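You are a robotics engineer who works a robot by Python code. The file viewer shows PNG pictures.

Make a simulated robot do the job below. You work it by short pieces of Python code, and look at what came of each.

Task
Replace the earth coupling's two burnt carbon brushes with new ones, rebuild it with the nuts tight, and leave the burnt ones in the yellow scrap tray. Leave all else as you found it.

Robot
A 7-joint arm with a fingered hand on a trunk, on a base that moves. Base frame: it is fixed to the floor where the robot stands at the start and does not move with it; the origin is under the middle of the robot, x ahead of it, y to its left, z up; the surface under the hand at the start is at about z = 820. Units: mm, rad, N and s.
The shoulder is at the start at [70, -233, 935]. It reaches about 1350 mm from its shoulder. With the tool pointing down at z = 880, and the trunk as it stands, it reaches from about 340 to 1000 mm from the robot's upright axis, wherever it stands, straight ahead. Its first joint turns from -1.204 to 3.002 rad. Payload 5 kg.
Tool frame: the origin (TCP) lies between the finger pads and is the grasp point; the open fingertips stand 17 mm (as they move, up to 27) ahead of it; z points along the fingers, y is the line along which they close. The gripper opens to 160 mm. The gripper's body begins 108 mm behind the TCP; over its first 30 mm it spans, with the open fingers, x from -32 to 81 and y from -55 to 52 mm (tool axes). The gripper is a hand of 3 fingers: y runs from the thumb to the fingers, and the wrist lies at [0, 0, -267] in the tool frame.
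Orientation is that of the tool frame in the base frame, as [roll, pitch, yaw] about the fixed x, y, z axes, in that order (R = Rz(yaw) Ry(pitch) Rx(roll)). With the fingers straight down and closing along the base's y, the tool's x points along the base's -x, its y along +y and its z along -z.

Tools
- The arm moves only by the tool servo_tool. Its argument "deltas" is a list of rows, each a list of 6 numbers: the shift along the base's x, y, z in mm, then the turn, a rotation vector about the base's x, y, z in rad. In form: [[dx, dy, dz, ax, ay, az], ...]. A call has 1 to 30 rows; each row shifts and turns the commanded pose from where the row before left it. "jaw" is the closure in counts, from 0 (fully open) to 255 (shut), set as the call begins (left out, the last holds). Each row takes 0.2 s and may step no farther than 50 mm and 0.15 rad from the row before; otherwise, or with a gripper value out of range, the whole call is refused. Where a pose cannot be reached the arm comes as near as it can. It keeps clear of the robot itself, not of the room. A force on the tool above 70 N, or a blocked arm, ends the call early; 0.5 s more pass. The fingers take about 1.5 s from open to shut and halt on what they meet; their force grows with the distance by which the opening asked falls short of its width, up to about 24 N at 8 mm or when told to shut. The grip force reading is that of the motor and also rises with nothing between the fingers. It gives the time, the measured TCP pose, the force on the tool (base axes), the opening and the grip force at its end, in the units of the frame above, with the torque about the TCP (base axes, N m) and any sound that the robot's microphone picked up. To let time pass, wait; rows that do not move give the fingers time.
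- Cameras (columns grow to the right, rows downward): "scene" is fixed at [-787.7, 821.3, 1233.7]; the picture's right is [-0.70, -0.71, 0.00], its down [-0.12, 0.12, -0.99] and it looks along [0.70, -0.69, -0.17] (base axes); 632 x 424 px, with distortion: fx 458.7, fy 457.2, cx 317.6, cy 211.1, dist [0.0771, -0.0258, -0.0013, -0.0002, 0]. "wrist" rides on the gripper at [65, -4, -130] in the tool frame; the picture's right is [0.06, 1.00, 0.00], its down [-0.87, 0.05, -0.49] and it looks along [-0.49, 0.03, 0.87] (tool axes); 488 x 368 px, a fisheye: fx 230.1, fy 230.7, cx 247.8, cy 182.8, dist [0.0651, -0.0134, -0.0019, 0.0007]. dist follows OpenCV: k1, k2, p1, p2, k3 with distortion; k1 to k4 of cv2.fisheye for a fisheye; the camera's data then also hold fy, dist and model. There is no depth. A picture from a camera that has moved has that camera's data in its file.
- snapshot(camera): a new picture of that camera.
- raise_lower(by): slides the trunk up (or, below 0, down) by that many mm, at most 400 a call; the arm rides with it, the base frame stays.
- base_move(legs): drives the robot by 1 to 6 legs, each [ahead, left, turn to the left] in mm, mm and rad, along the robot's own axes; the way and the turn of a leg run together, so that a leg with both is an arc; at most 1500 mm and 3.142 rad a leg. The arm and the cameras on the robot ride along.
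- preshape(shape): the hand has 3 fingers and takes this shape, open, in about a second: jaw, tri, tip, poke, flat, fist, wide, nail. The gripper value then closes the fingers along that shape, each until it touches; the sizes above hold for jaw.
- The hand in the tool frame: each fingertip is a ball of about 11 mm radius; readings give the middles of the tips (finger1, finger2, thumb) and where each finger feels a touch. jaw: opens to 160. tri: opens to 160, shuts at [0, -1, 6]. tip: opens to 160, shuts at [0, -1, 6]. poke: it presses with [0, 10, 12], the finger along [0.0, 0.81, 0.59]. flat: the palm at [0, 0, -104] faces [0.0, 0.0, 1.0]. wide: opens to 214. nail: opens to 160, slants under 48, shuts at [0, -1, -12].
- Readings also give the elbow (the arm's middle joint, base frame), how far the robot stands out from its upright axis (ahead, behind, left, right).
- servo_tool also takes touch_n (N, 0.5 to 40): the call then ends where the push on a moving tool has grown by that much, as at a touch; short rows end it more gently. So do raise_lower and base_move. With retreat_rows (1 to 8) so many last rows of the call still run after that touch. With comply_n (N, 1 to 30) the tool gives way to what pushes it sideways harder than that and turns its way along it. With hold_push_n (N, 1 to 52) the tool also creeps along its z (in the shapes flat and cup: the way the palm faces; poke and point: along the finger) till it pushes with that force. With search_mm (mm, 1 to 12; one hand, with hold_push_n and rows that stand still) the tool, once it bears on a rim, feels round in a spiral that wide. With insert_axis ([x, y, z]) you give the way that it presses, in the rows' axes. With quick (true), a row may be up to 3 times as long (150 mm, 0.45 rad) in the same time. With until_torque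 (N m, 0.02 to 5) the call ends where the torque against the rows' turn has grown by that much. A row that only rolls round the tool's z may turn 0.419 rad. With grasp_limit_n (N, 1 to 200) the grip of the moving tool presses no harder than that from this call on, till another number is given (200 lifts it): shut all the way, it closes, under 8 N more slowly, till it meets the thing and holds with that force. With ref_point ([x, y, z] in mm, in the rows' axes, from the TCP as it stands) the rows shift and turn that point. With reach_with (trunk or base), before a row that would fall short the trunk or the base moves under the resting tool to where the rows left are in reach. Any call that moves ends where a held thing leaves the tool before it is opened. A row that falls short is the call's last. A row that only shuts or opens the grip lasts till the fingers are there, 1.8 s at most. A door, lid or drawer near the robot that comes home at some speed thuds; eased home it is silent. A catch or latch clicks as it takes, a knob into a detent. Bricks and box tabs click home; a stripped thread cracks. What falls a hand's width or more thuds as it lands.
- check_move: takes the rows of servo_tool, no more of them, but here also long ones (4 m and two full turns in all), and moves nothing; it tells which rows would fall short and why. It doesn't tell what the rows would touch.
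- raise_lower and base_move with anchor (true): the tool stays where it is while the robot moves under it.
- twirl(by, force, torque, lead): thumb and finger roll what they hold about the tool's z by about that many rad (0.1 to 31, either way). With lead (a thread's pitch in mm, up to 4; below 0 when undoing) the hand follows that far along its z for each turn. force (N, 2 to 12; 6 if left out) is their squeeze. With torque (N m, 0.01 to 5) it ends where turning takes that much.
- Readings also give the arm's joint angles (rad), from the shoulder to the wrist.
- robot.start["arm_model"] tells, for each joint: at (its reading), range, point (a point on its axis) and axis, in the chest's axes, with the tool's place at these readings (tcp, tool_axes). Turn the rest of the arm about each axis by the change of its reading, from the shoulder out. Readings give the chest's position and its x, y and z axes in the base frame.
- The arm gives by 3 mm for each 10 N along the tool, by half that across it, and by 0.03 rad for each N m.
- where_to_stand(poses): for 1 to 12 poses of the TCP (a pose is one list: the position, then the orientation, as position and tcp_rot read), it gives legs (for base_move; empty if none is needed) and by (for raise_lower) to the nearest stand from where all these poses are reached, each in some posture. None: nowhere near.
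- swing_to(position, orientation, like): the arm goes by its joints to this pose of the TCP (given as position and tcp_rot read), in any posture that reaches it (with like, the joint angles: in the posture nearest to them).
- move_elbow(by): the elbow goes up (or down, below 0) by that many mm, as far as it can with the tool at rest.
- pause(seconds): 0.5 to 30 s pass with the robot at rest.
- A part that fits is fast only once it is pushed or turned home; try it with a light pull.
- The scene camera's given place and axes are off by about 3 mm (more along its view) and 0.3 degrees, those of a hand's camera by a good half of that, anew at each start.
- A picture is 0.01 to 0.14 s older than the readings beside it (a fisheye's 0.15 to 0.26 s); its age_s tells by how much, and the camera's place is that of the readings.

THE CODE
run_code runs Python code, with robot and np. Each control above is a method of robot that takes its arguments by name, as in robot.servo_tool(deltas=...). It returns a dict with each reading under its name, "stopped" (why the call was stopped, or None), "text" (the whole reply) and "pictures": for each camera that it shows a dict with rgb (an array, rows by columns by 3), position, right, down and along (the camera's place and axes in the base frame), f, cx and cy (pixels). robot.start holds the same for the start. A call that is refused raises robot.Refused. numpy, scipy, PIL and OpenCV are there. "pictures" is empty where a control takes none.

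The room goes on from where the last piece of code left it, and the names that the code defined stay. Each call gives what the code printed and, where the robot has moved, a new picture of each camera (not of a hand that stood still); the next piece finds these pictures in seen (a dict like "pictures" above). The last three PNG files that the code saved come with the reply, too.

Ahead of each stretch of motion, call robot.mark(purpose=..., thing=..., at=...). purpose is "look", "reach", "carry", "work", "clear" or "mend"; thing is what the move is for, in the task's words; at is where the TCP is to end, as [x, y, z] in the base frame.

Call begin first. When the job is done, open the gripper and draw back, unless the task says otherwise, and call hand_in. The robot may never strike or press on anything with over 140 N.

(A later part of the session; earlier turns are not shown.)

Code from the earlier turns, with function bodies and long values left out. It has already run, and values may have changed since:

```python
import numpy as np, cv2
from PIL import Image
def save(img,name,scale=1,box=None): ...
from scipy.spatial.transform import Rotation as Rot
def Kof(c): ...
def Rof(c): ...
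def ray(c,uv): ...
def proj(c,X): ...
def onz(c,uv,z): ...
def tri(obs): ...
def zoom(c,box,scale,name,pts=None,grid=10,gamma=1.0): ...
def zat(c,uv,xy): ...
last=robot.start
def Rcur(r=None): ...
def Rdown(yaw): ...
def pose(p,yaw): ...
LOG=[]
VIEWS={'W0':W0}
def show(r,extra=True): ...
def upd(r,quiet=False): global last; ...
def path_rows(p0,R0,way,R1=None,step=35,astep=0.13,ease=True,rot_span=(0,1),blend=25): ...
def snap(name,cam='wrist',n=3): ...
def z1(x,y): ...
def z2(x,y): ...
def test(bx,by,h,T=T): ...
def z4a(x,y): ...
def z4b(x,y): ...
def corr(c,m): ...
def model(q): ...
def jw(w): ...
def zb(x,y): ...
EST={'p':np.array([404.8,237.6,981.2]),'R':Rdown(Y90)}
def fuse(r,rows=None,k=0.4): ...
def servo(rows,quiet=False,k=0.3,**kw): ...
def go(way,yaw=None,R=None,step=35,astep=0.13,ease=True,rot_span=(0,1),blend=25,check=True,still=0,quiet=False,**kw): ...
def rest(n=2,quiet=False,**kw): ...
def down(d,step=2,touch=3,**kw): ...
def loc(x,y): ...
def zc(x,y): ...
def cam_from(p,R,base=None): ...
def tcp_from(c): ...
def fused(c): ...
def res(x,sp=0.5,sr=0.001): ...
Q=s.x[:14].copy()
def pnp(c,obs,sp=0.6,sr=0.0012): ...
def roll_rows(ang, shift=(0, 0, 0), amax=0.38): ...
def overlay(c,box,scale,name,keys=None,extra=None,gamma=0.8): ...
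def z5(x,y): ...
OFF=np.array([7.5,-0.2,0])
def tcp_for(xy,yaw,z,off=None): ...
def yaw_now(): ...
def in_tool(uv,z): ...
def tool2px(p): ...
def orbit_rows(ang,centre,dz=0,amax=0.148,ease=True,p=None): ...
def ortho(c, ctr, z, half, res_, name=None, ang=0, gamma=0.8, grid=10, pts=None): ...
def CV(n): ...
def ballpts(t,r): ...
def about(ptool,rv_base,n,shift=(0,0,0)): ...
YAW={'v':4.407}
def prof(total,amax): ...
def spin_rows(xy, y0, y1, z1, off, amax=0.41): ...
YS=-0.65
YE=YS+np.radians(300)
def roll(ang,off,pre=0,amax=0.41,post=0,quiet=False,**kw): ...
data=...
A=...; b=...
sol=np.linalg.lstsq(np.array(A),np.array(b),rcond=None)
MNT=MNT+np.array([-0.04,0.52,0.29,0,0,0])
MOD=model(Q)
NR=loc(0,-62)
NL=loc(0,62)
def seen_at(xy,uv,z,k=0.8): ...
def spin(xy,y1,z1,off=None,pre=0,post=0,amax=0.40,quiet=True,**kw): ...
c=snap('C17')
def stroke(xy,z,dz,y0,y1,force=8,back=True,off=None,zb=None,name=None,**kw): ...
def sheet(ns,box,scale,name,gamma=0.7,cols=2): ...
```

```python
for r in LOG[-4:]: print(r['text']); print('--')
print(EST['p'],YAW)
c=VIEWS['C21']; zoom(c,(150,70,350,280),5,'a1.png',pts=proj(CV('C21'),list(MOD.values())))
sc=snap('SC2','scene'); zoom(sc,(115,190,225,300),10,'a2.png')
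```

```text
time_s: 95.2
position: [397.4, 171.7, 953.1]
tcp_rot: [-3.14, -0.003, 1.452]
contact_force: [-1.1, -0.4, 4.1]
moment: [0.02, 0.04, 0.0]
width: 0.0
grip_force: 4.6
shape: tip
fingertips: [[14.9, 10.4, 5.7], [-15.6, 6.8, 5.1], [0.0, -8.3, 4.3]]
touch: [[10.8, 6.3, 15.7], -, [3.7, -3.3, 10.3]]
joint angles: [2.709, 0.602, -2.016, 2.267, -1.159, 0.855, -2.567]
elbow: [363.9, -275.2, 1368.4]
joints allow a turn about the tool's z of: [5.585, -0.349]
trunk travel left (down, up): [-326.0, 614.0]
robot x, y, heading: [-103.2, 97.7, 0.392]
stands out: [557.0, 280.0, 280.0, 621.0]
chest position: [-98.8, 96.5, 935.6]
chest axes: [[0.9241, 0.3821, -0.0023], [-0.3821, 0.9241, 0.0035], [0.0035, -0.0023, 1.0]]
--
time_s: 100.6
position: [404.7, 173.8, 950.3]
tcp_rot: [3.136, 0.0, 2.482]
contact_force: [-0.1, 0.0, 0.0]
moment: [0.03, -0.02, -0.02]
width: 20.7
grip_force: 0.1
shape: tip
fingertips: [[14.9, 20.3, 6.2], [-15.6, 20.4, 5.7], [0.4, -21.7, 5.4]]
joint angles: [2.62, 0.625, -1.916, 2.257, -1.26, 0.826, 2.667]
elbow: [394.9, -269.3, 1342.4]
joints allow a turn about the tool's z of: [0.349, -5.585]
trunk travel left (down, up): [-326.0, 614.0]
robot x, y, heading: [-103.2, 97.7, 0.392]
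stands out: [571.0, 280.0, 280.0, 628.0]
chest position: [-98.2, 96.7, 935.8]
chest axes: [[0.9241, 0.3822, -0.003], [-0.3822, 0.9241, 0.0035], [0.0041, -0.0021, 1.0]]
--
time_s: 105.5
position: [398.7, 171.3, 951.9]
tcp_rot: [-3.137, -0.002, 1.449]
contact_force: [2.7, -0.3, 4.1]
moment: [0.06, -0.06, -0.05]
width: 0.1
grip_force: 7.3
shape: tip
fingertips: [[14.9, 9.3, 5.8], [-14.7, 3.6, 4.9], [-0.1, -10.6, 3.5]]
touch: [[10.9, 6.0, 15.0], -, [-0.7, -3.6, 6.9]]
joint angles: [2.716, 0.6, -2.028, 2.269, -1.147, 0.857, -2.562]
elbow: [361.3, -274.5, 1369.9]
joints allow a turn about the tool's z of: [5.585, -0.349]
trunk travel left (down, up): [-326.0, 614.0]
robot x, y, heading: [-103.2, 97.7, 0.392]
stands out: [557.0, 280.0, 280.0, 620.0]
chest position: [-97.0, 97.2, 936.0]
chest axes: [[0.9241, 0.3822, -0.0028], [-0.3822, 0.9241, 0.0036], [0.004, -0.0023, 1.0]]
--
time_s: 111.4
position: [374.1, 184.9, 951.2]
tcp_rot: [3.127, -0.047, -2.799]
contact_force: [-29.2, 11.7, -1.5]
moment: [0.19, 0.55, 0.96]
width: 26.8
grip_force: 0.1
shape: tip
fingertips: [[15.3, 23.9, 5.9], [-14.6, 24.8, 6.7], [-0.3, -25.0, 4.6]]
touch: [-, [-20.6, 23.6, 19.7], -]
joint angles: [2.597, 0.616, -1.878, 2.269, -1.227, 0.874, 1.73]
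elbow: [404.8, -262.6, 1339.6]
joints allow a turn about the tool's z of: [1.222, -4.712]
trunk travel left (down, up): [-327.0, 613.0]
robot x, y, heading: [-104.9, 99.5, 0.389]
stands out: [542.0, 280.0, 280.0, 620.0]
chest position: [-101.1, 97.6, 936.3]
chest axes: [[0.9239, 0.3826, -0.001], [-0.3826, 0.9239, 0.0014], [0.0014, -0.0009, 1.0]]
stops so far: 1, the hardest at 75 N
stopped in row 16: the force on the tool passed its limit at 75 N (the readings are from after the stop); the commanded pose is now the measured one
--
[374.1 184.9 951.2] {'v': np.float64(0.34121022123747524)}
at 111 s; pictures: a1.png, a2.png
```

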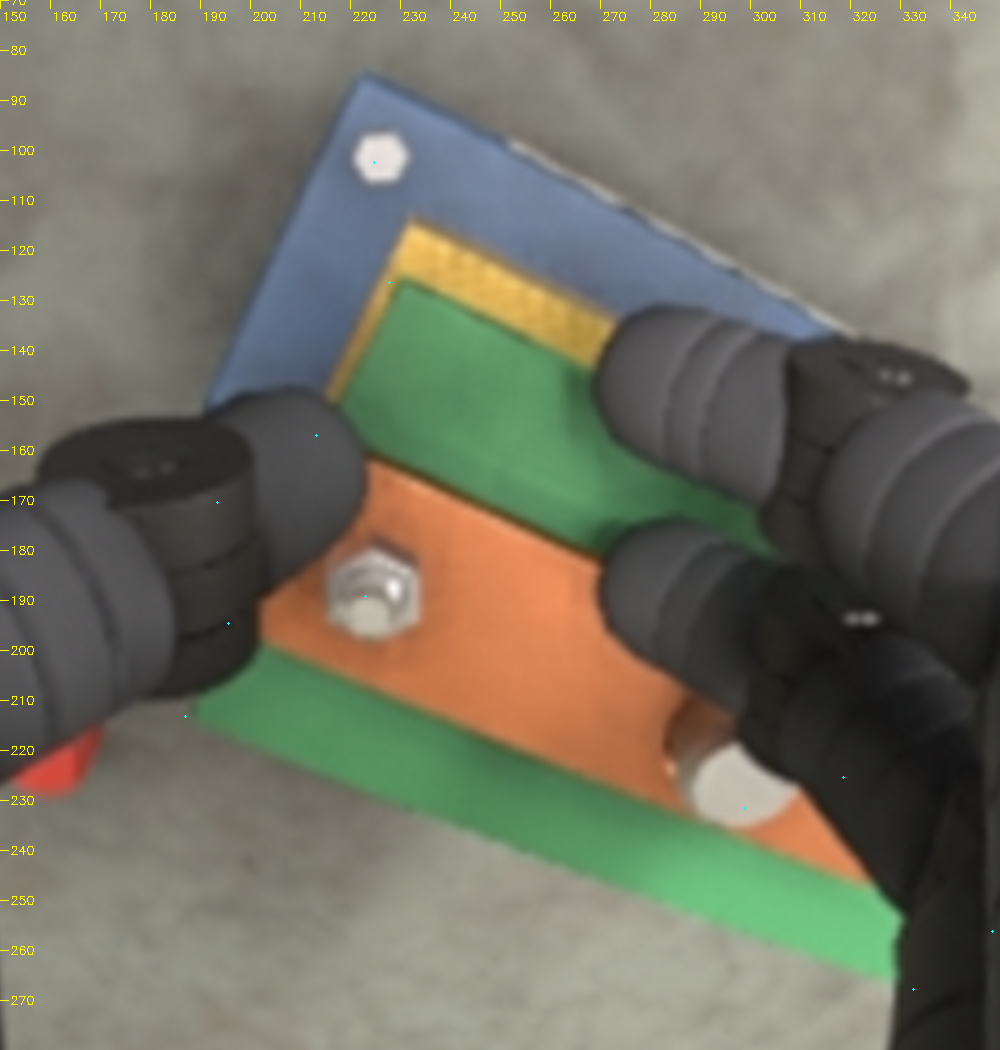

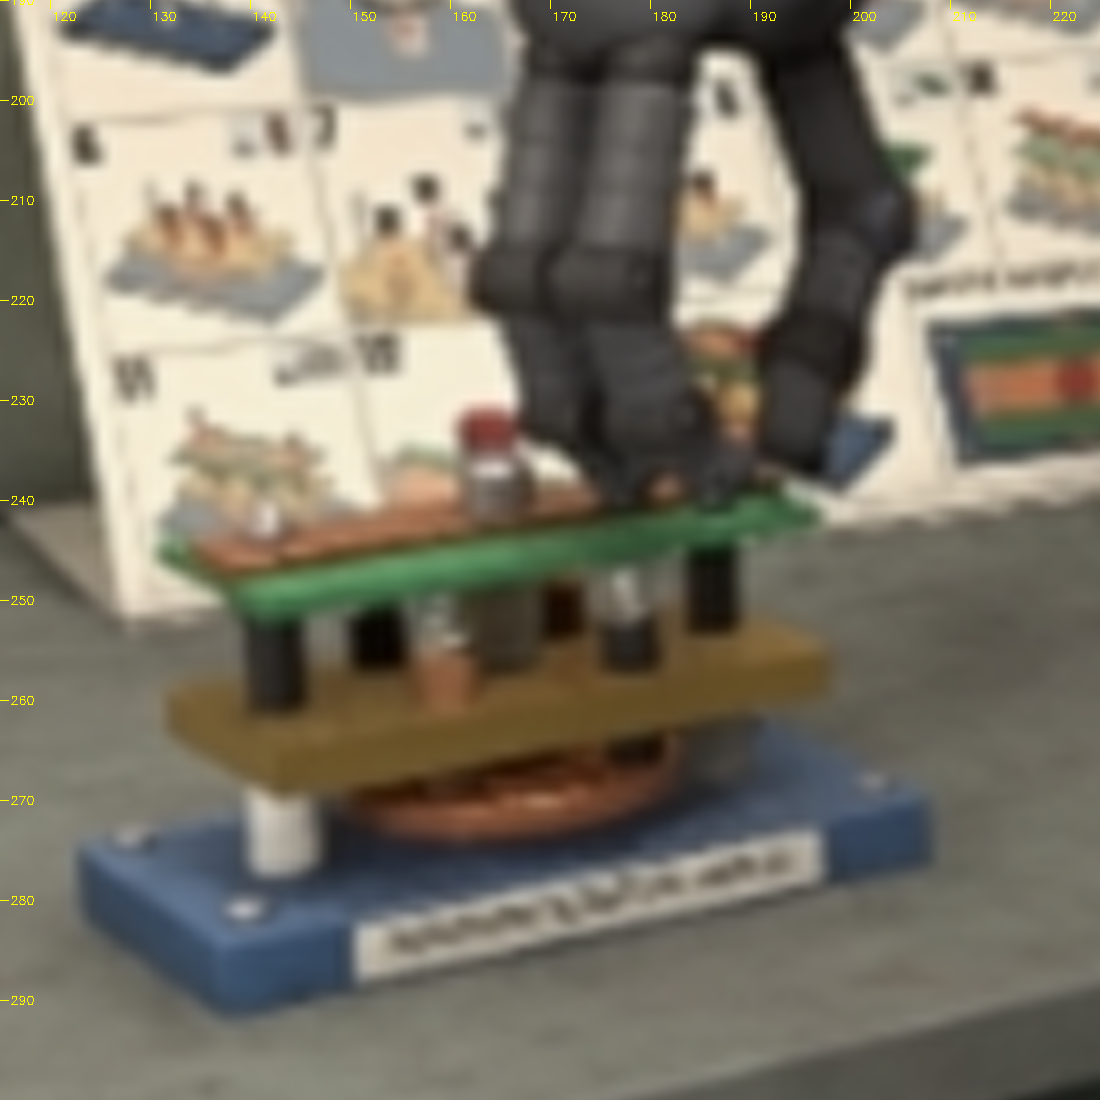

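```python
robot.mark(purpose='mend',thing='free the finger from the strap edge',at=list(tcp_for(NR,YS,956)))
u=np.array([-29.2,11.7,0]); u/=np.linalg.norm(u)
servo([list(u*3)+[0,0,0],list(u*3)+[0,0,0],list(u*1+[0,0,2])+[0,0,0],[0,0,8,0,0,0],[0,0,12,0,0,0]])
go([tcp_for(NR,YS,972)],yaw=YS,astep=0.145,quiet=True); YAW['v']=YS
go([tcp_for(NR,YS,957)],yaw=YS,step=6,jaw=jw(22),touch_n=6)
c=snap('C22'); zoom(c,(190,110,310,210),9,'a1.png',gamma=0.7,pts=tool2px([[7.5,-0.2,EST['p'][2]-942]]))
```

```text
t 112.8 pos [371.8, 184.6, 972.6] rot [3.137, -0.031, -2.831] F [-0.7, -0.2, 0.2] M [-0.06, 0.0, 0.0] w 27.1 gf 0.1 stopped None
    fingertips: [[15.3, 23.9, 5.9], [-14.6, 24.9, 5.7], [-0.3, -25.0, 4.6]]
    joint angles: [2.627, 0.604, -1.857, 2.248, -1.262, 0.904, 1.744]
    joints allow a turn about the tool's z of: [1.222, -4.712]
    stops so far: 1, the hardest at 75 N
    est [371.8 184.6 972.6]
t 116.4 pos [404.6, 175.1, 955.7] rot [3.14, 0.006, 2.498] F [-0.4, -0.1, 0.0] M [-0.01, 0.04, 0.01] w 23.4 gf 0.1 stopped None
    fingertips: [[14.8, 22.8, 6.2], [-14.6, 22.2, 7.1], [-0.5, -23.1, 3.8]]
    joint angles: [2.637, 0.614, -1.934, 2.248, -1.255, 0.834, 2.642]
    joints allow a turn about the tool's z of: [0.349, -5.585]
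    stops so far: 1, the hardest at 75 N
    est [404.9 174.2 956.6]
at 116 s; pictures: scene, wrist, a1.png
```

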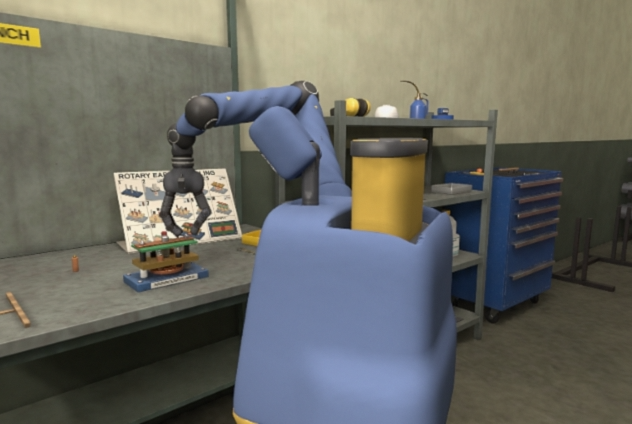

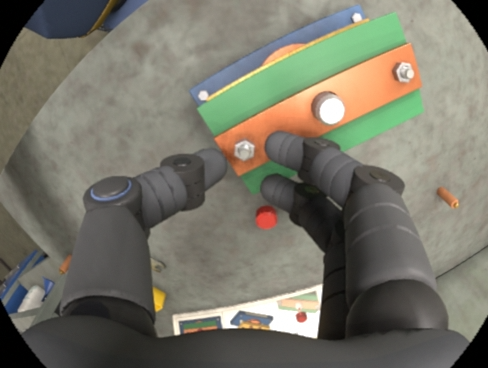

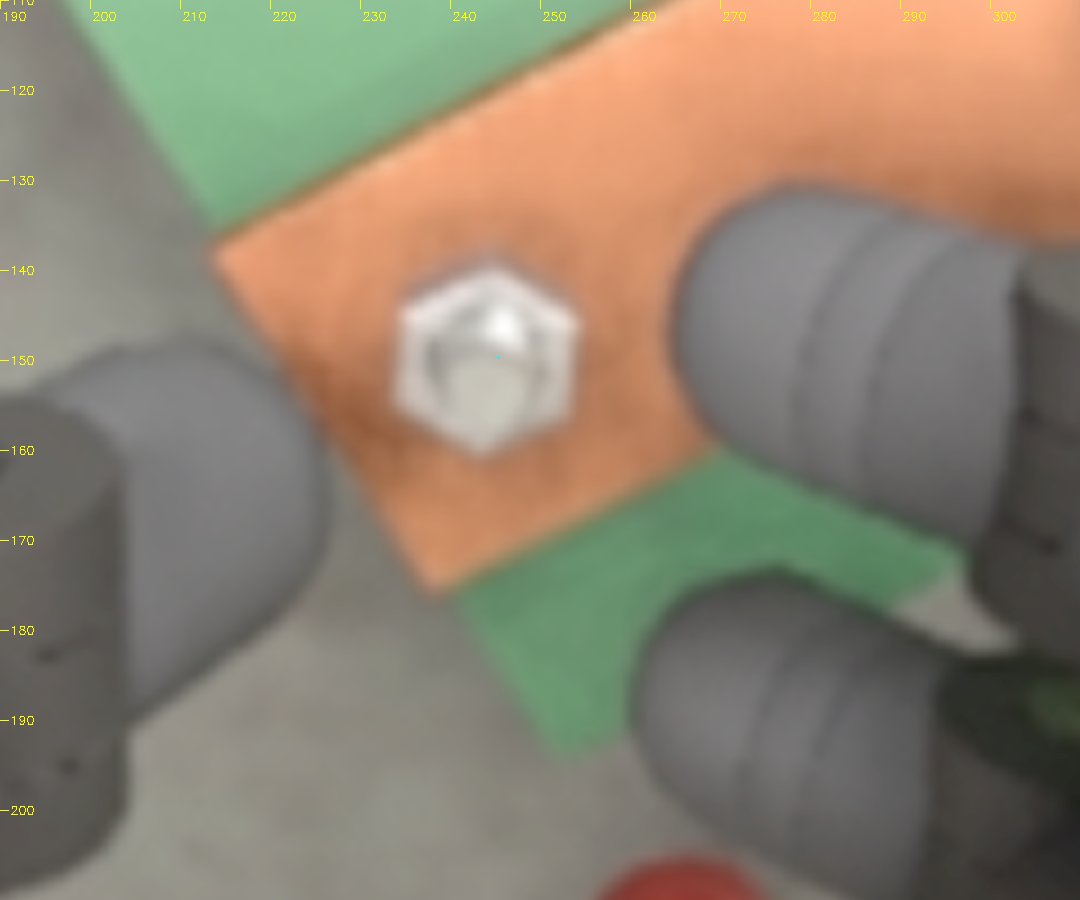

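```python
def spin(xy,y1,z1,off=None,pre=(),post=(),amax=0.25,quiet=True,**kw):
    # pre/post: lists of dz rows before/after the turn
    off=OFF if off is None else off
    pre_rows=[[0,0,d,0,0,0] for d in pre]
    p_keep=EST['p'].copy(); y0=YAW['v']
    # take out the error in place and lean in the pre rows
    if pre_rows:
        e=tcp_for(xy,y0,0,off)[:2]-EST['p'][:2]; er=(Rdown(y0)*EST['R'].inv()).as_rotvec()
        R_keep=EST['R']; pre_rows[-1][0:2]=list(e); pre_rows[-1][3:]=list(er)
        EST['p']=np.r_[EST['p'][:2]+e,EST['p'][2]+sum(pre)]; EST['R']=Rdown(y0)
    rows=pre_rows+spin_rows(xy,y0,y1,z1,off,amax)+[[0,0,d,0,0,0] for d in post]
    if pre_rows: EST['p']=p_keep; EST['R']=R_keep
    yb=yaw_now()
    r=servo(rows,quiet,**kw)
    ang=y1-y0
    YAW['v']=y0+(yaw_now()-yb-ang/2+np.pi)%(2*np.pi)-np.pi+ang/2 if r['stopped'] else y1
    return r
def brief(r,tag=''):
    print(tag,'t',r['time_s'],'pos',r['position'],'F',r['contact_force'],'M',r['moment'],'gf',r['grip_force'],'tips',r['fingertips'],'touch',r.get('touch'),r['stopped'] or '',r.get('heard') or '')
def stroke(xy,z,dz,y0,y1,force=8,back=True,off=None,zb=None,name=None,tq=0.5,znext=None):
    assert abs(YAW['v']-y0)<0.05
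    if abs(EST['p'][2]-z)>0.8: servo([[0,0,z-EST['p'][2],0,0,0]],quiet=True)
    rest(1,quiet=True,jaw=255,grasp_limit_n=force)
    r=spin(xy,y1,z+dz,off=off,until_torque=tq); brief(r,'stroke')
    if name: snap(name,n=2)
    if r['stopped']: raise RuntimeError(r['stopped'])
    if back: wind(xy,y0,zb,off,znext)
    return r
def wind(xy,y0,zb=None,off=None,znext=None):
    zb=max(957,EST['p'][2]) if zb is None else zb
    r2=spin(xy,y0,zb,off=off,pre=[0,zb-EST['p'][2]],post=[] if znext is None else [znext-zb],jaw=jw(21),until_torque=0.35)
    if r2['stopped']: show(r2); raise RuntimeError(r2['stopped'])
seen_at(NR,(244,150.2),942,0.7)
robot.mark(purpose='work',thing='right nut: undo',at=list(tcp_for(NR,YE,954)))
go([tcp_for(NR,YS,953)],yaw=YS,quiet=True)
stroke(NR,953,0.8,YS,YE,name='C23',znext=953.3)
snap('C24'); brief(last)
sheet(['C9','C22','C23','C24'],(215,125,280,180),10,'a1.png')
```

```text
in tool [ 7.1 -1.1 14.6] shift of estimate [0.2 0.7]
stroke t 124.0 pos [398.6, 170.3, 953.6] F [-1.0, -1.2, 4.0] M [0.03, -0.01, -0.02] gf 7.8 tips [[15.4, 7.8, 5.8], [-14.9, 4.0, 4.9], [-0.2, -8.8, 2.8]] touch [[10.5, 4.6, 15.6], None, [1.9, -3.2, 8.9]]  
 t 131.7 pos [405.3, 173.4, 951.5] F [0.3, -0.5, 0.5] M [0.0, 0.06, -0.02] gf 0.1 tips [[15.4, 20.2, 6.4], [-14.7, 20.8, 5.6], [-0.1, -22.3, 5.0]] touch None
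at 132 s; pictures: scene, wrist, a1.png
```

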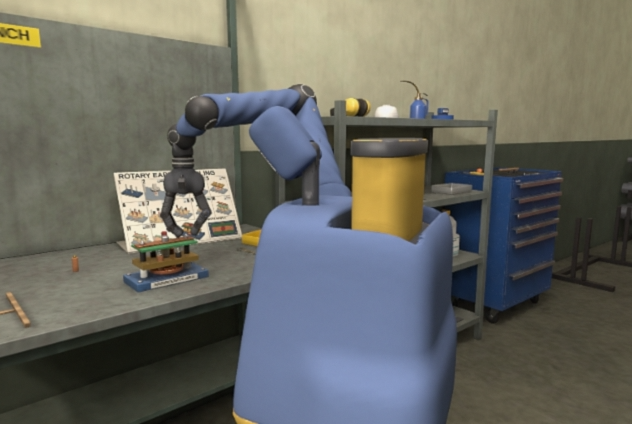

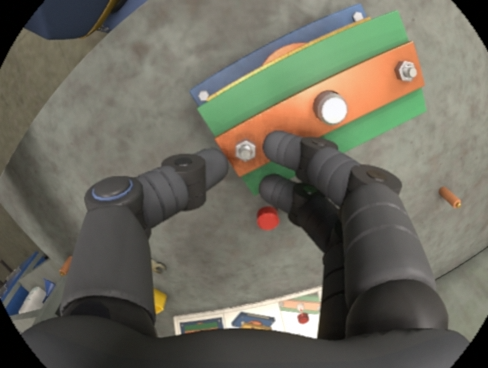

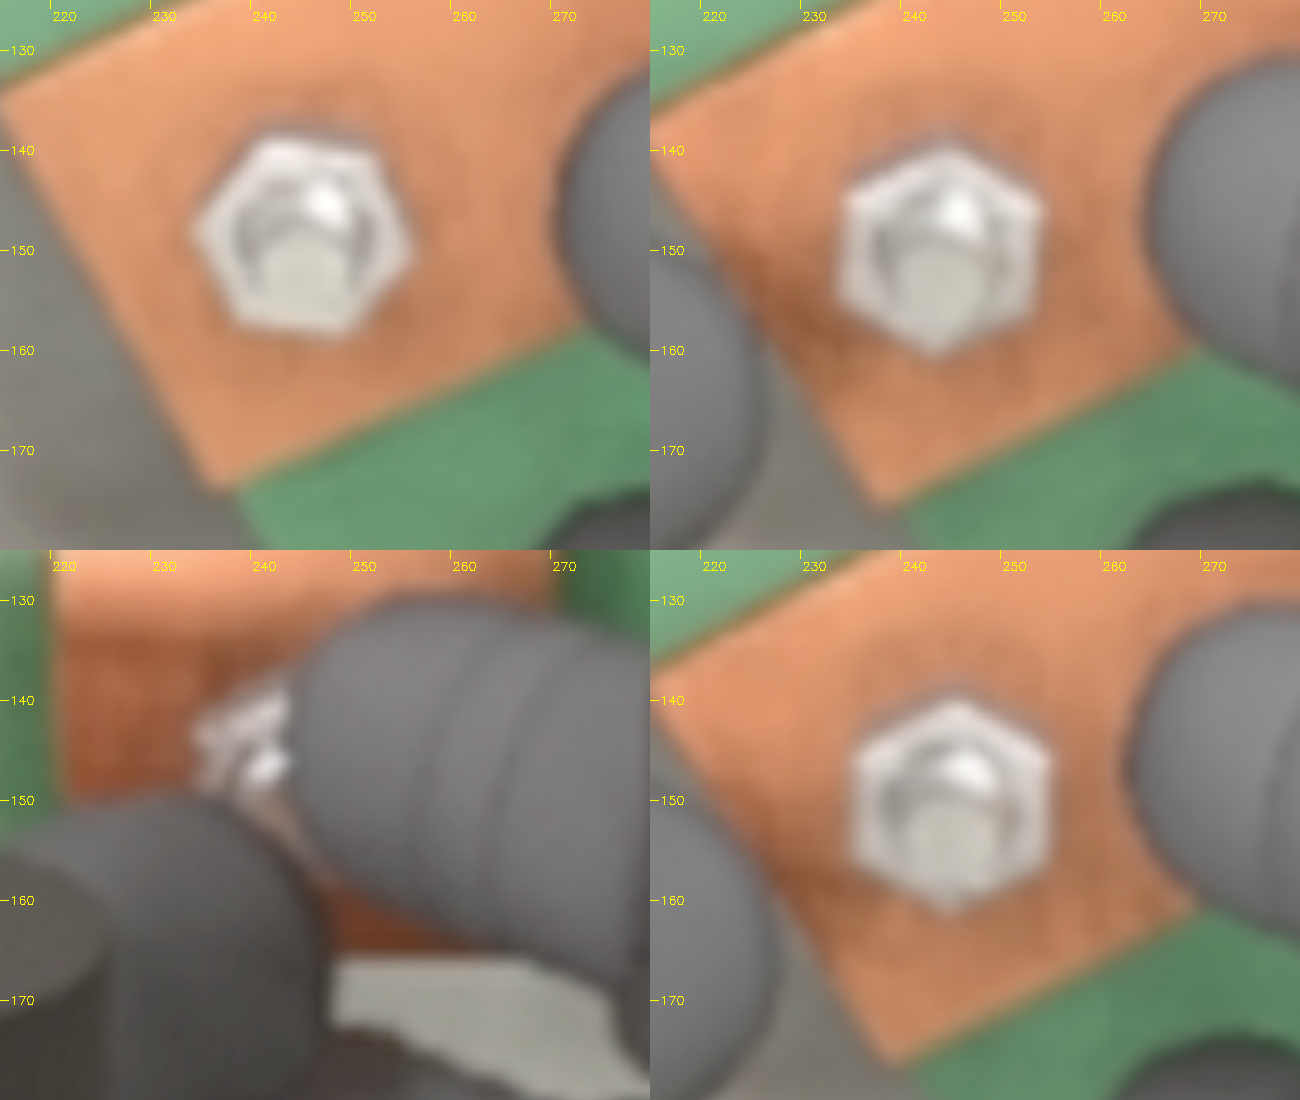

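```python
def crop(n,ctr,h,scale,lo=110,hi=240):
    c=VIEWS[n]; M=np.array([[scale,0,-(ctr[0]-h)*scale],[0,scale,-(ctr[1]-h)*scale]],float)
    g=cv2.warpAffine(c['rgb'].astype(np.float32),M,(int(2*h*scale),)*2,flags=cv2.INTER_LANCZOS4)
    g=np.clip((g[...,2]-lo)/(hi-lo),0,1)*255
    g=np.repeat(g[...,None],3,2).astype(np.uint8).copy()
    for k in range(-12,13,2): cv2.line(g,(int(h*scale)-4,int((h+k)*scale)),(int(h*scale)+4,int((h+k)*scale)),(255,0,0) if k else (0,255,0),1)
    cv2.putText(g,n,(5,20),0,0.6,(255,255,0),1); return g
L=[('C9',(245.3,148.8)),('C17',(246.4,152.3)),('C19',(245,151.6)),('C22',(244,150.2)),('C24',(245.1,150.6)),('C16',(244.6,147.8))]
ims=[crop(n,c_,14,16,70,235) for n,c_ in L]
Image.fromarray(np.vstack([np.hstack(ims[:3]),np.hstack(ims[3:])])).save('a1.png')
sc=snap('SC3','scene',6)
sheet(['SC1','SC2','SC3'],(160,220,205,262),11,'a2.png',cols=3)
```

```text
at 132 s; pictures: a1.png, a2.png
```

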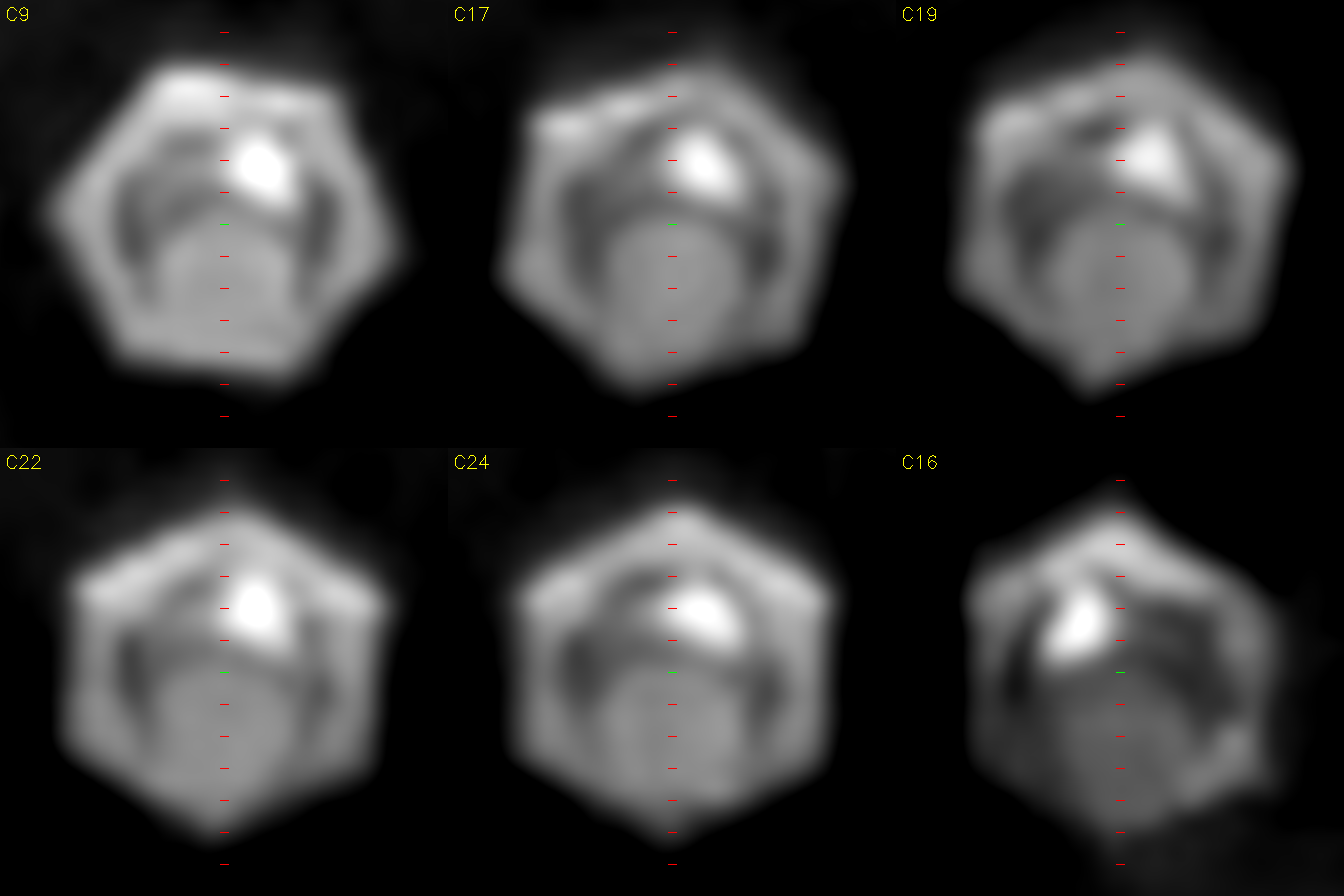

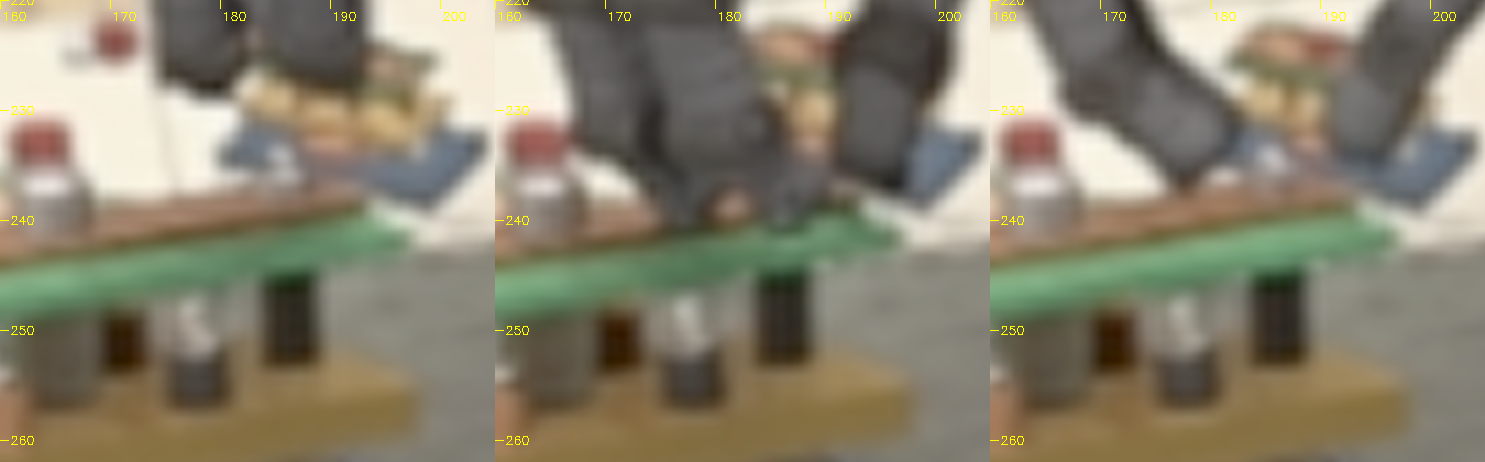

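```python
rest(1,quiet=True,jaw=255,grasp_limit_n=8); brief(last); snap('D1')
r=spin(NR,YS+np.pi/2,EST['p'][2]+0.3,amax=0.148,until_torque=0.5); brief(r); snap('D2')
sheet(['D1','D2'],(215,125,280,180),10,'a1.png')
```

```text
t 132.9 pos [405.9, 173.9, 953.6] F [0.6, 1.0, 2.8] M [0.03, 0.05, 0.0] gf 5.4 tips [[14.9, 8.3, 6.5], [-15.2, 5.7, 4.1], [0.8, -9.9, 4.0]] touch [[11.8, 4.6, 14.7], None, [6.1, -4.4, 9.4]]  
 t 136.1 pos [402.6, 184.4, 954.3] F [-4.1, 2.4, 5.6] M [0.05, 0.16, -0.06] gf 8.1 tips [[15.0, 8.0, 7.3], [-16.0, 4.9, 4.3], [-0.1, -7.6, 3.0]] touch [[11.2, 5.0, 17.5], None, [-0.3, -2.1, 7.7]]
at 136 s; pictures: scene, wrist, a1.png
```

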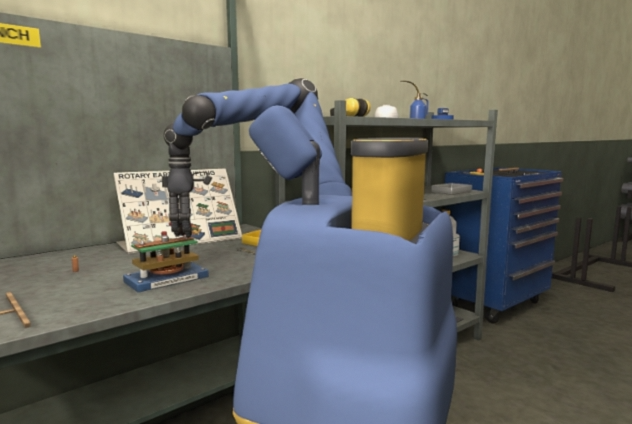

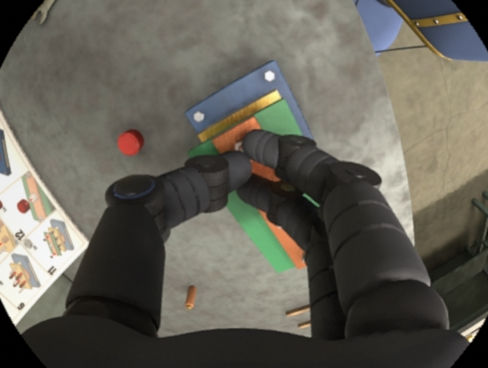

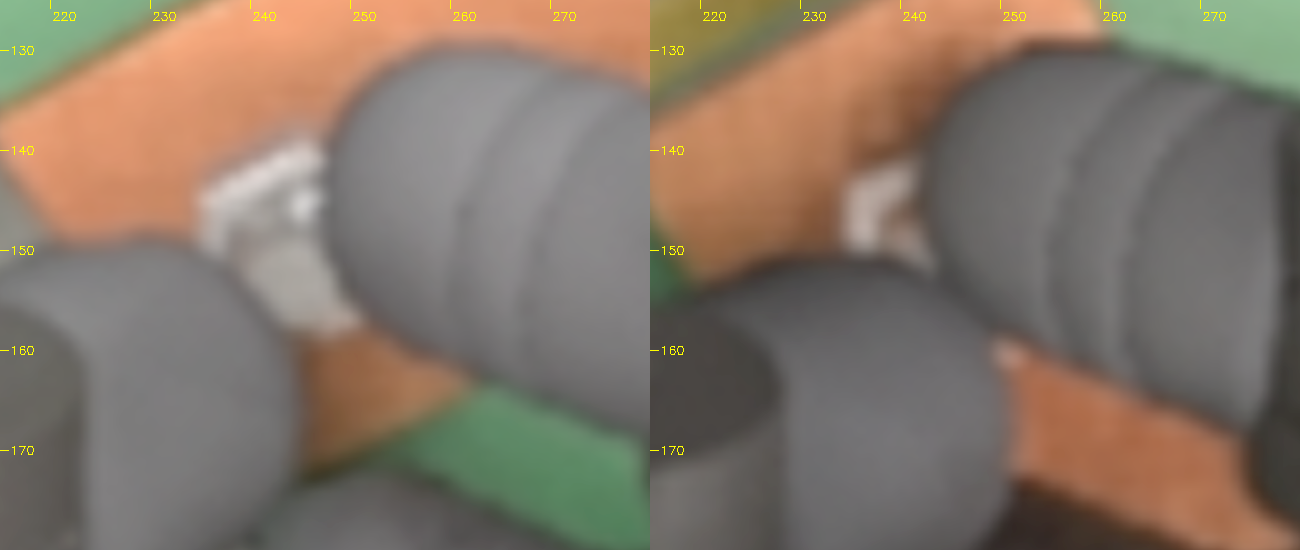

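```python
r=servo([[0,0,1,0,0,0]]*3+[[0]*6]*3,quiet=True); brief(r); print(r.get('mean force')); snap('D3')
r=servo([[0,0,1.5,0,0,0]]*3+[[0]*6]*3,quiet=True); brief(r); print(r.get('mean force')); snap('D4')
sheet(['D2','D3','D4'],(215,125,280,180),7,'a1.png',cols=3)
```

```text
t 137.4 pos [403.2, 184.3, 956.0] F [-3.2, 0.3, 0.6] M [0.01, 0.09, 0.0] gf 7.9 tips [[15.0, 8.0, 7.3], [-16.0, 4.9, 4.3], [-0.1, -7.6, 3.0]] touch [[11.0, 5.5, 18.1], None, None]  
[-3.25, 1.43, 0.73]
 t 138.7 pos [402.8, 185.2, 960.9] F [-1.8, -0.1, -0.2] M [-0.01, 0.02, -0.02] gf 7.4 tips [[14.6, 5.9, 5.9], [-16.0, 4.9, 4.3], [-0.1, -7.6, 3.0]] touch [[9.4, 2.1, 13.1], None, None]  
[-1.95, 1.1, -0.03]
at 139 s; pictures: scene, wrist, a1.png
```

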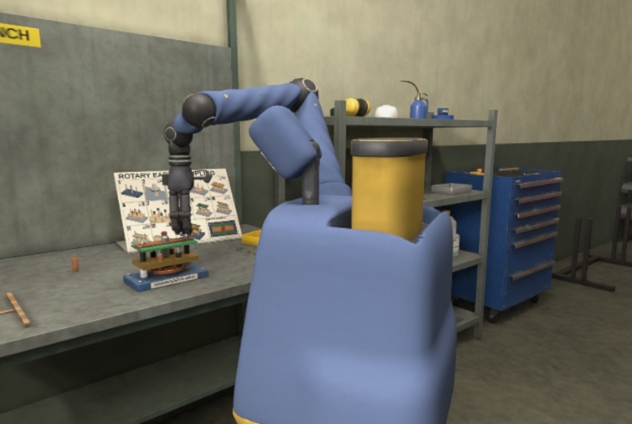

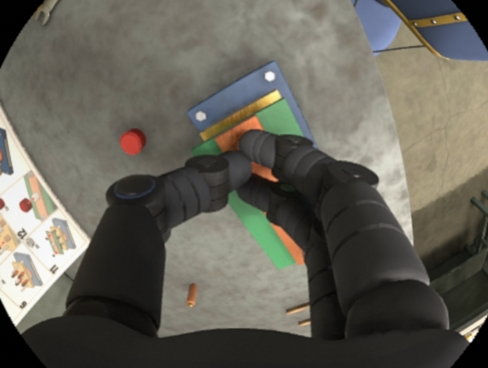

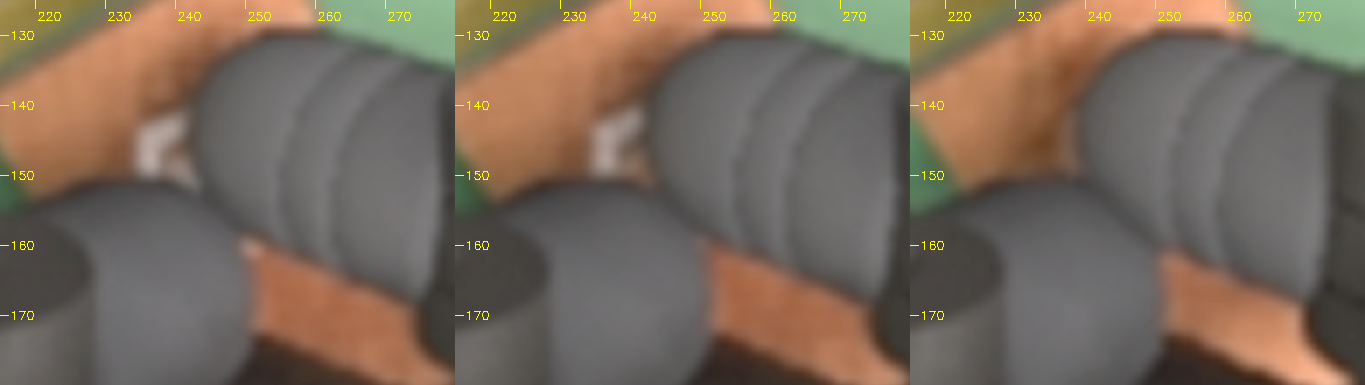

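```python
print(EST['p'],YAW,last['shape'],last['time_s'])
robot.mark(purpose='reach',thing='right nut: nail pinch',at=list(tcp_for(NR,YAW['v'],931)))
go([tcp_for(NR,YAW['v'],972)],yaw=YAW['v'],step=8,jaw=jw(24),quiet=True)
snap('D5')
upd(robot.preshape(shape='nail'),True)
go([tcp_for(NR,YAW['v'],968)],yaw=YAW['v'],jaw=jw(21),quiet=True,still=0)
rest(1,quiet=True,jaw=jw(21))
go([tcp_for(NR,YAW['v'],936)],yaw=YAW['v'],step=8,still=2)
c=snap('D6'); zoom(c,(190,120,310,220),9,'a1.png',gamma=0.7,pts=tool2px([[7.5,-0.2,EST['p'][2]-940.3]]))
sheet(['C1','D5'],(215,125,280,180),10,'a2.png')
```

```text
[403.  184.6 960.9] {'v': 0.9207963267948965} tip 138.7
t 144.3 pos [404.5, 184.3, 936.9] rot [-3.137, 0.006, -2.222] F [-1.3, -0.3, -0.8] M [-0.04, 0.01, -0.01] w 20.4 gf 0.1 stopped None
    mean force: [-0.17, 0.21, -0.17]
    fingertips: [[14.7, 21.5, -11.0], [-15.0, 20.8, -11.4], [0.3, -21.8, -13.4]]
    joint angles: [2.618, 0.597, -1.948, 2.264, -1.21, 0.799, 1.121]
    joints allow a turn about the tool's z of: [1.92, -4.189]
    stops so far: 1, the hardest at 75 N
    est [403.6 184.3 936.3]
at 144 s; pictures: scene, wrist, a1.png, a2.png
```

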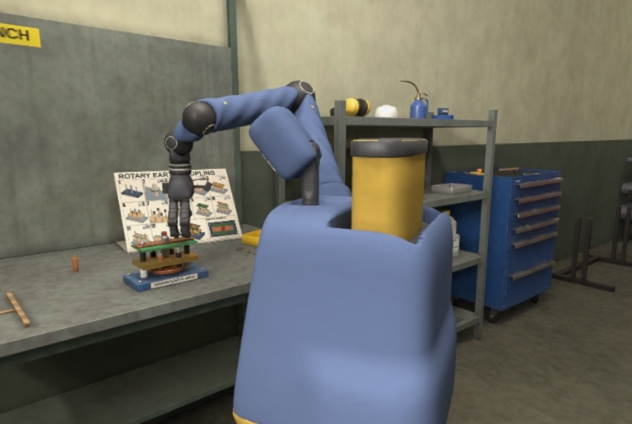

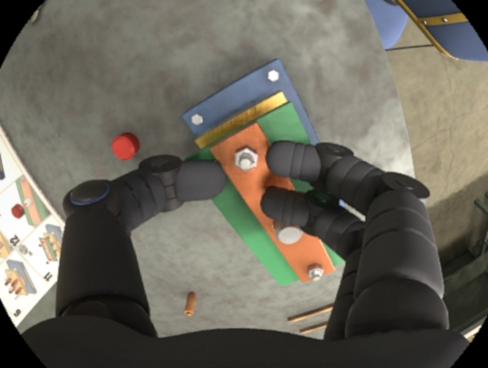

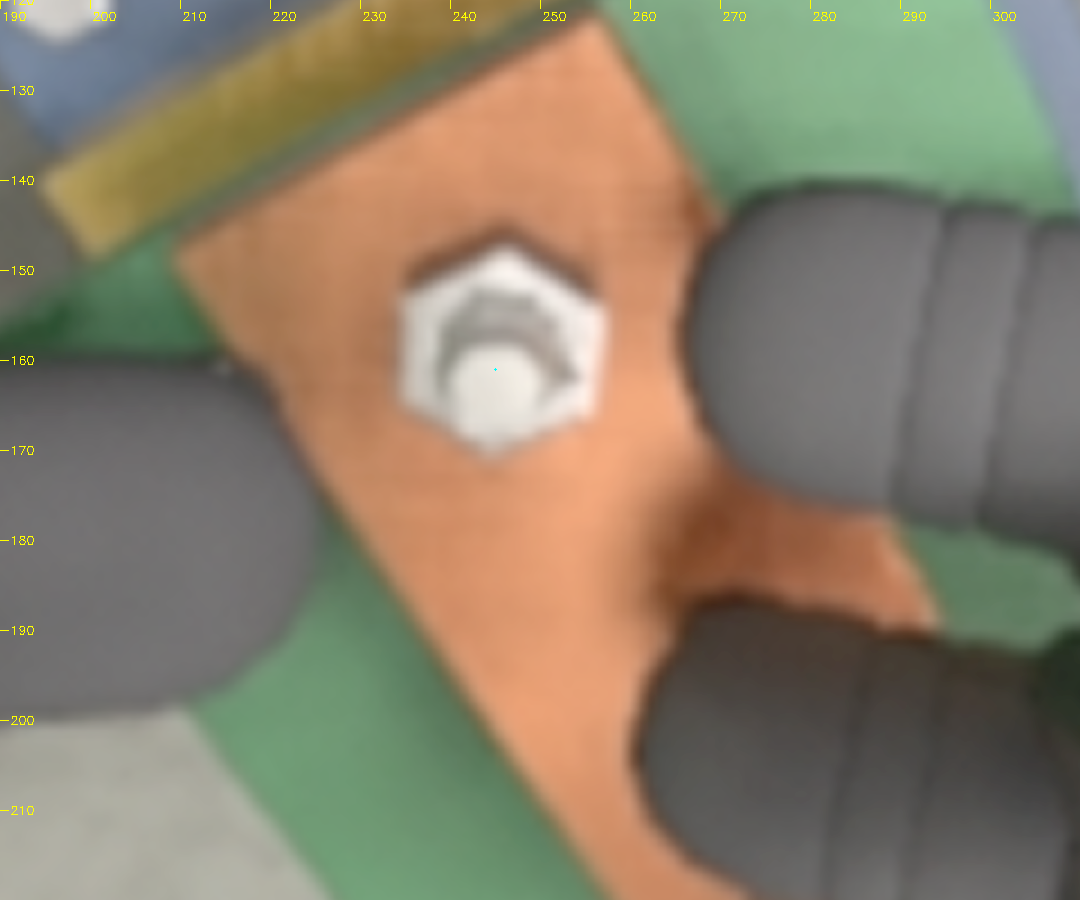

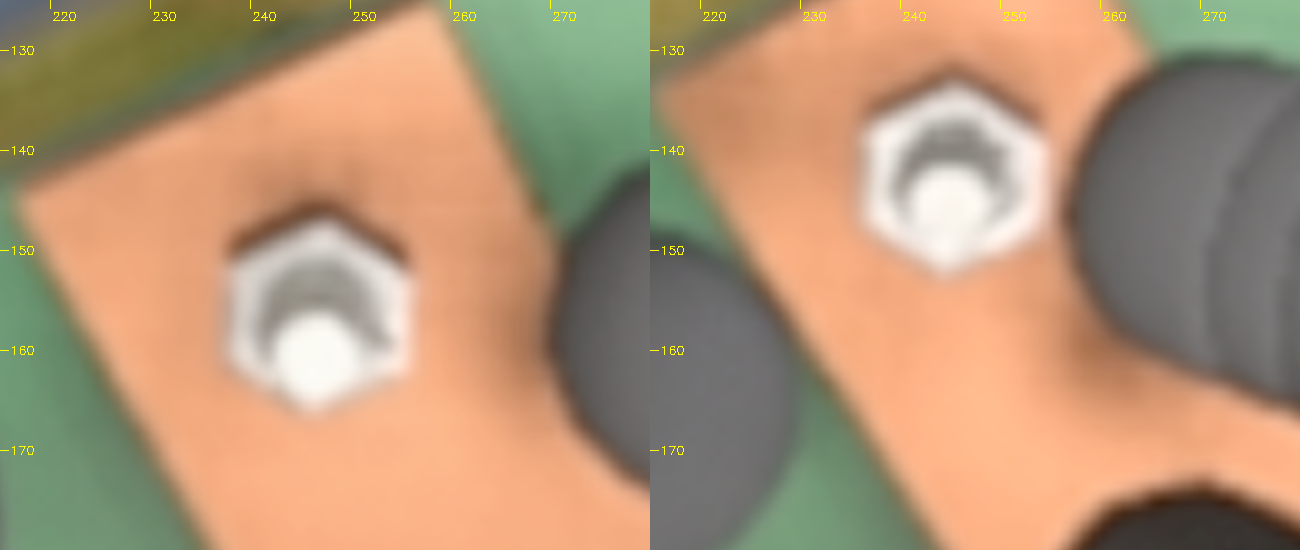

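```python
seen_at(NR,(245.6,158.6),940.3,0.9)
def Rlean(yaw,lean): return Rdown(yaw)*Rot.from_rotvec([lean,0,0])
def tcp_lean(xy,z_pt,yaw,lean,pt):
    # TCP place that puts tool point pt at (xy, z_pt)
    return np.r_[xy,z_pt]-Rlean(yaw,lean).apply(pt)
LEAN=-0.05
go([tcp_lean(NR,938.5,YAW['v'],LEAN,[7.3,-0.3,-6])],R=Rlean(YAW['v'],LEAN),step=2,quiet=True)
r=rest(4,hold_push_n=3); snap('D7')
r=rest(6,jaw=255,grasp_limit_n=5,hold_push_n=3); snap('D8')
sheet(['D7','D8'],(215,135,280,190),10,'a1.png')
```

```text
in tool [ 9.1  0.1 -4. ] shift of estimate [0.8 1.1]
t 146.3 pos [401.2, 184.4, 932.3] rot [3.096, 0.003, -2.224] F [-0.4, -1.2, 2.6] M [-0.02, 0.0, -0.02] w 20.3 gf 0.0 stopped None
    mean force: [0.31, -0.57, 1.93]
    fingertips: [[14.7, 21.5, -11.0], [-15.0, 20.8, -11.4], [0.3, -21.8, -13.4]]
    joint angles: [2.595, 0.628, -1.943, 2.265, -1.187, 0.805, 1.127]
    joints allow a turn about the tool's z of: [1.745, -4.189]
    stops so far: 1, the hardest at 75 N
    est [402.3 184.5 932.5]
t 148.3 pos [401.4, 185.0, 929.9] rot [3.094, 0.003, -2.222] F [-1.2, -1.3, 5.0] M [-0.04, 0.03, 0.08] w 1.1 gf 4.8 stopped None
    mean force: [-0.22, -1.3, 2.68]
    fingertips: [[14.9, 10.0, -11.6], [-14.6, 6.0, -12.5], [-0.1, -13.7, -14.0]]
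    joint angles: [2.594, 0.63, -1.943, 2.267, -1.187, 0.803, 1.127]
    joints allow a turn about the tool's z of: [1.745, -4.189]
    stops so far: 1, the hardest at 75 N
    est [402.  184.6 931.7]
at 148 s; pictures: scene, wrist, a1.png
```

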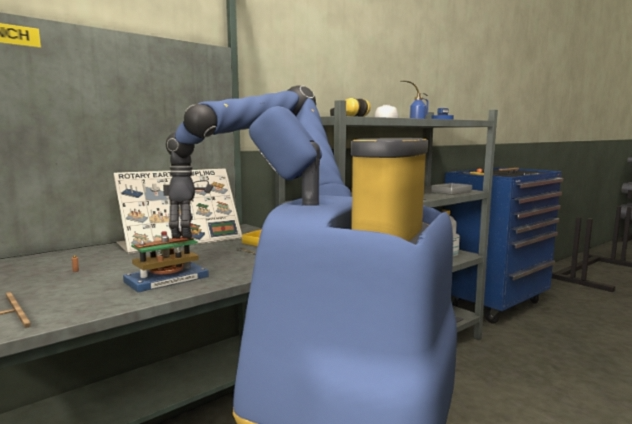

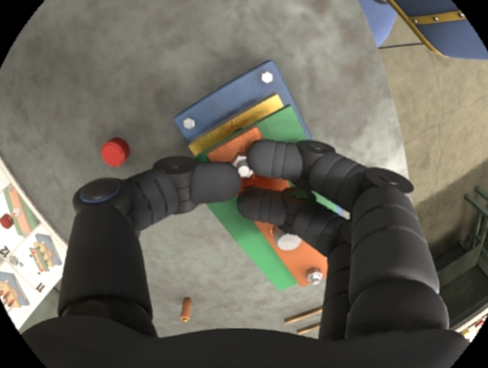

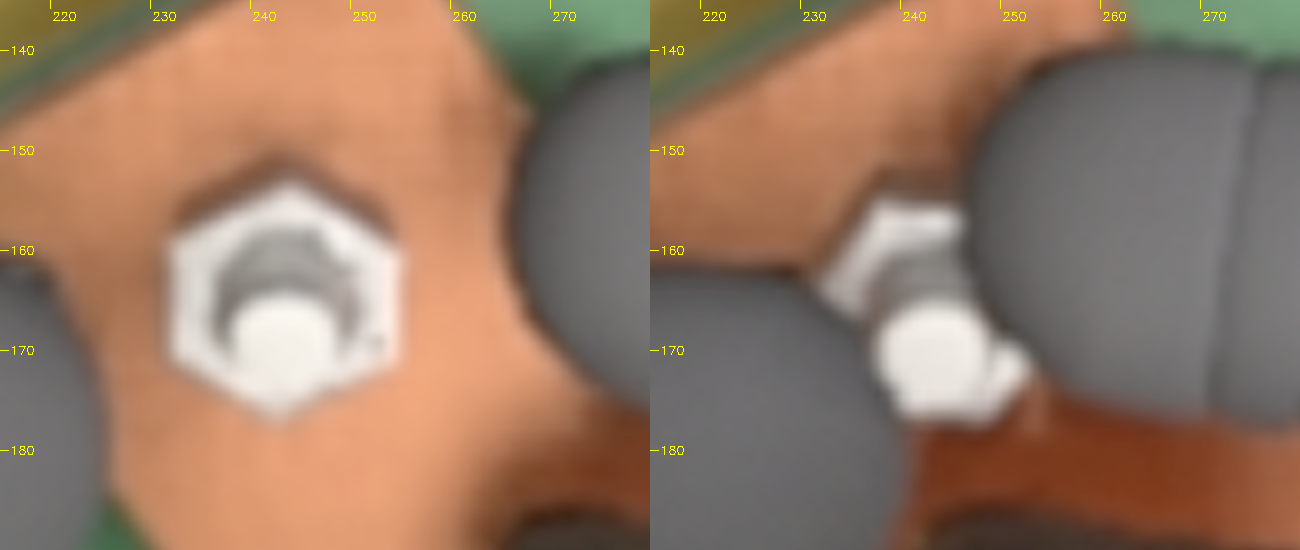

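```python
EST['p'][2]=930.3
robot.mark(purpose='work',thing='right nut: lift off the stud',at=list(EST['p']+[0,0,20]))
r=servo([[0,0,1,0,0,0]]*4+[[0]*6]*2,quiet=True); brief(r); print(r.get('mean force')); snap('D9')
sheet(['D8','D9'],(215,135,280,190),10,'a1.png')
```

```text
t 149.8 pos [401.6, 183.5, 930.4] F [-1.6, -0.6, -3.6] M [0.04, 0.01, -0.03] gf 4.9 tips [[13.6, 10.3, -11.1], [-15.2, 3.9, -13.3], [-0.3, -12.2, -13.4]] touch [[9.7, 3.3, -2.5], None, [5.3, -6.1, -2.0]]  
[-0.98, -0.69, -3.92]
at 150 s; pictures: scene, wrist, a1.png
```

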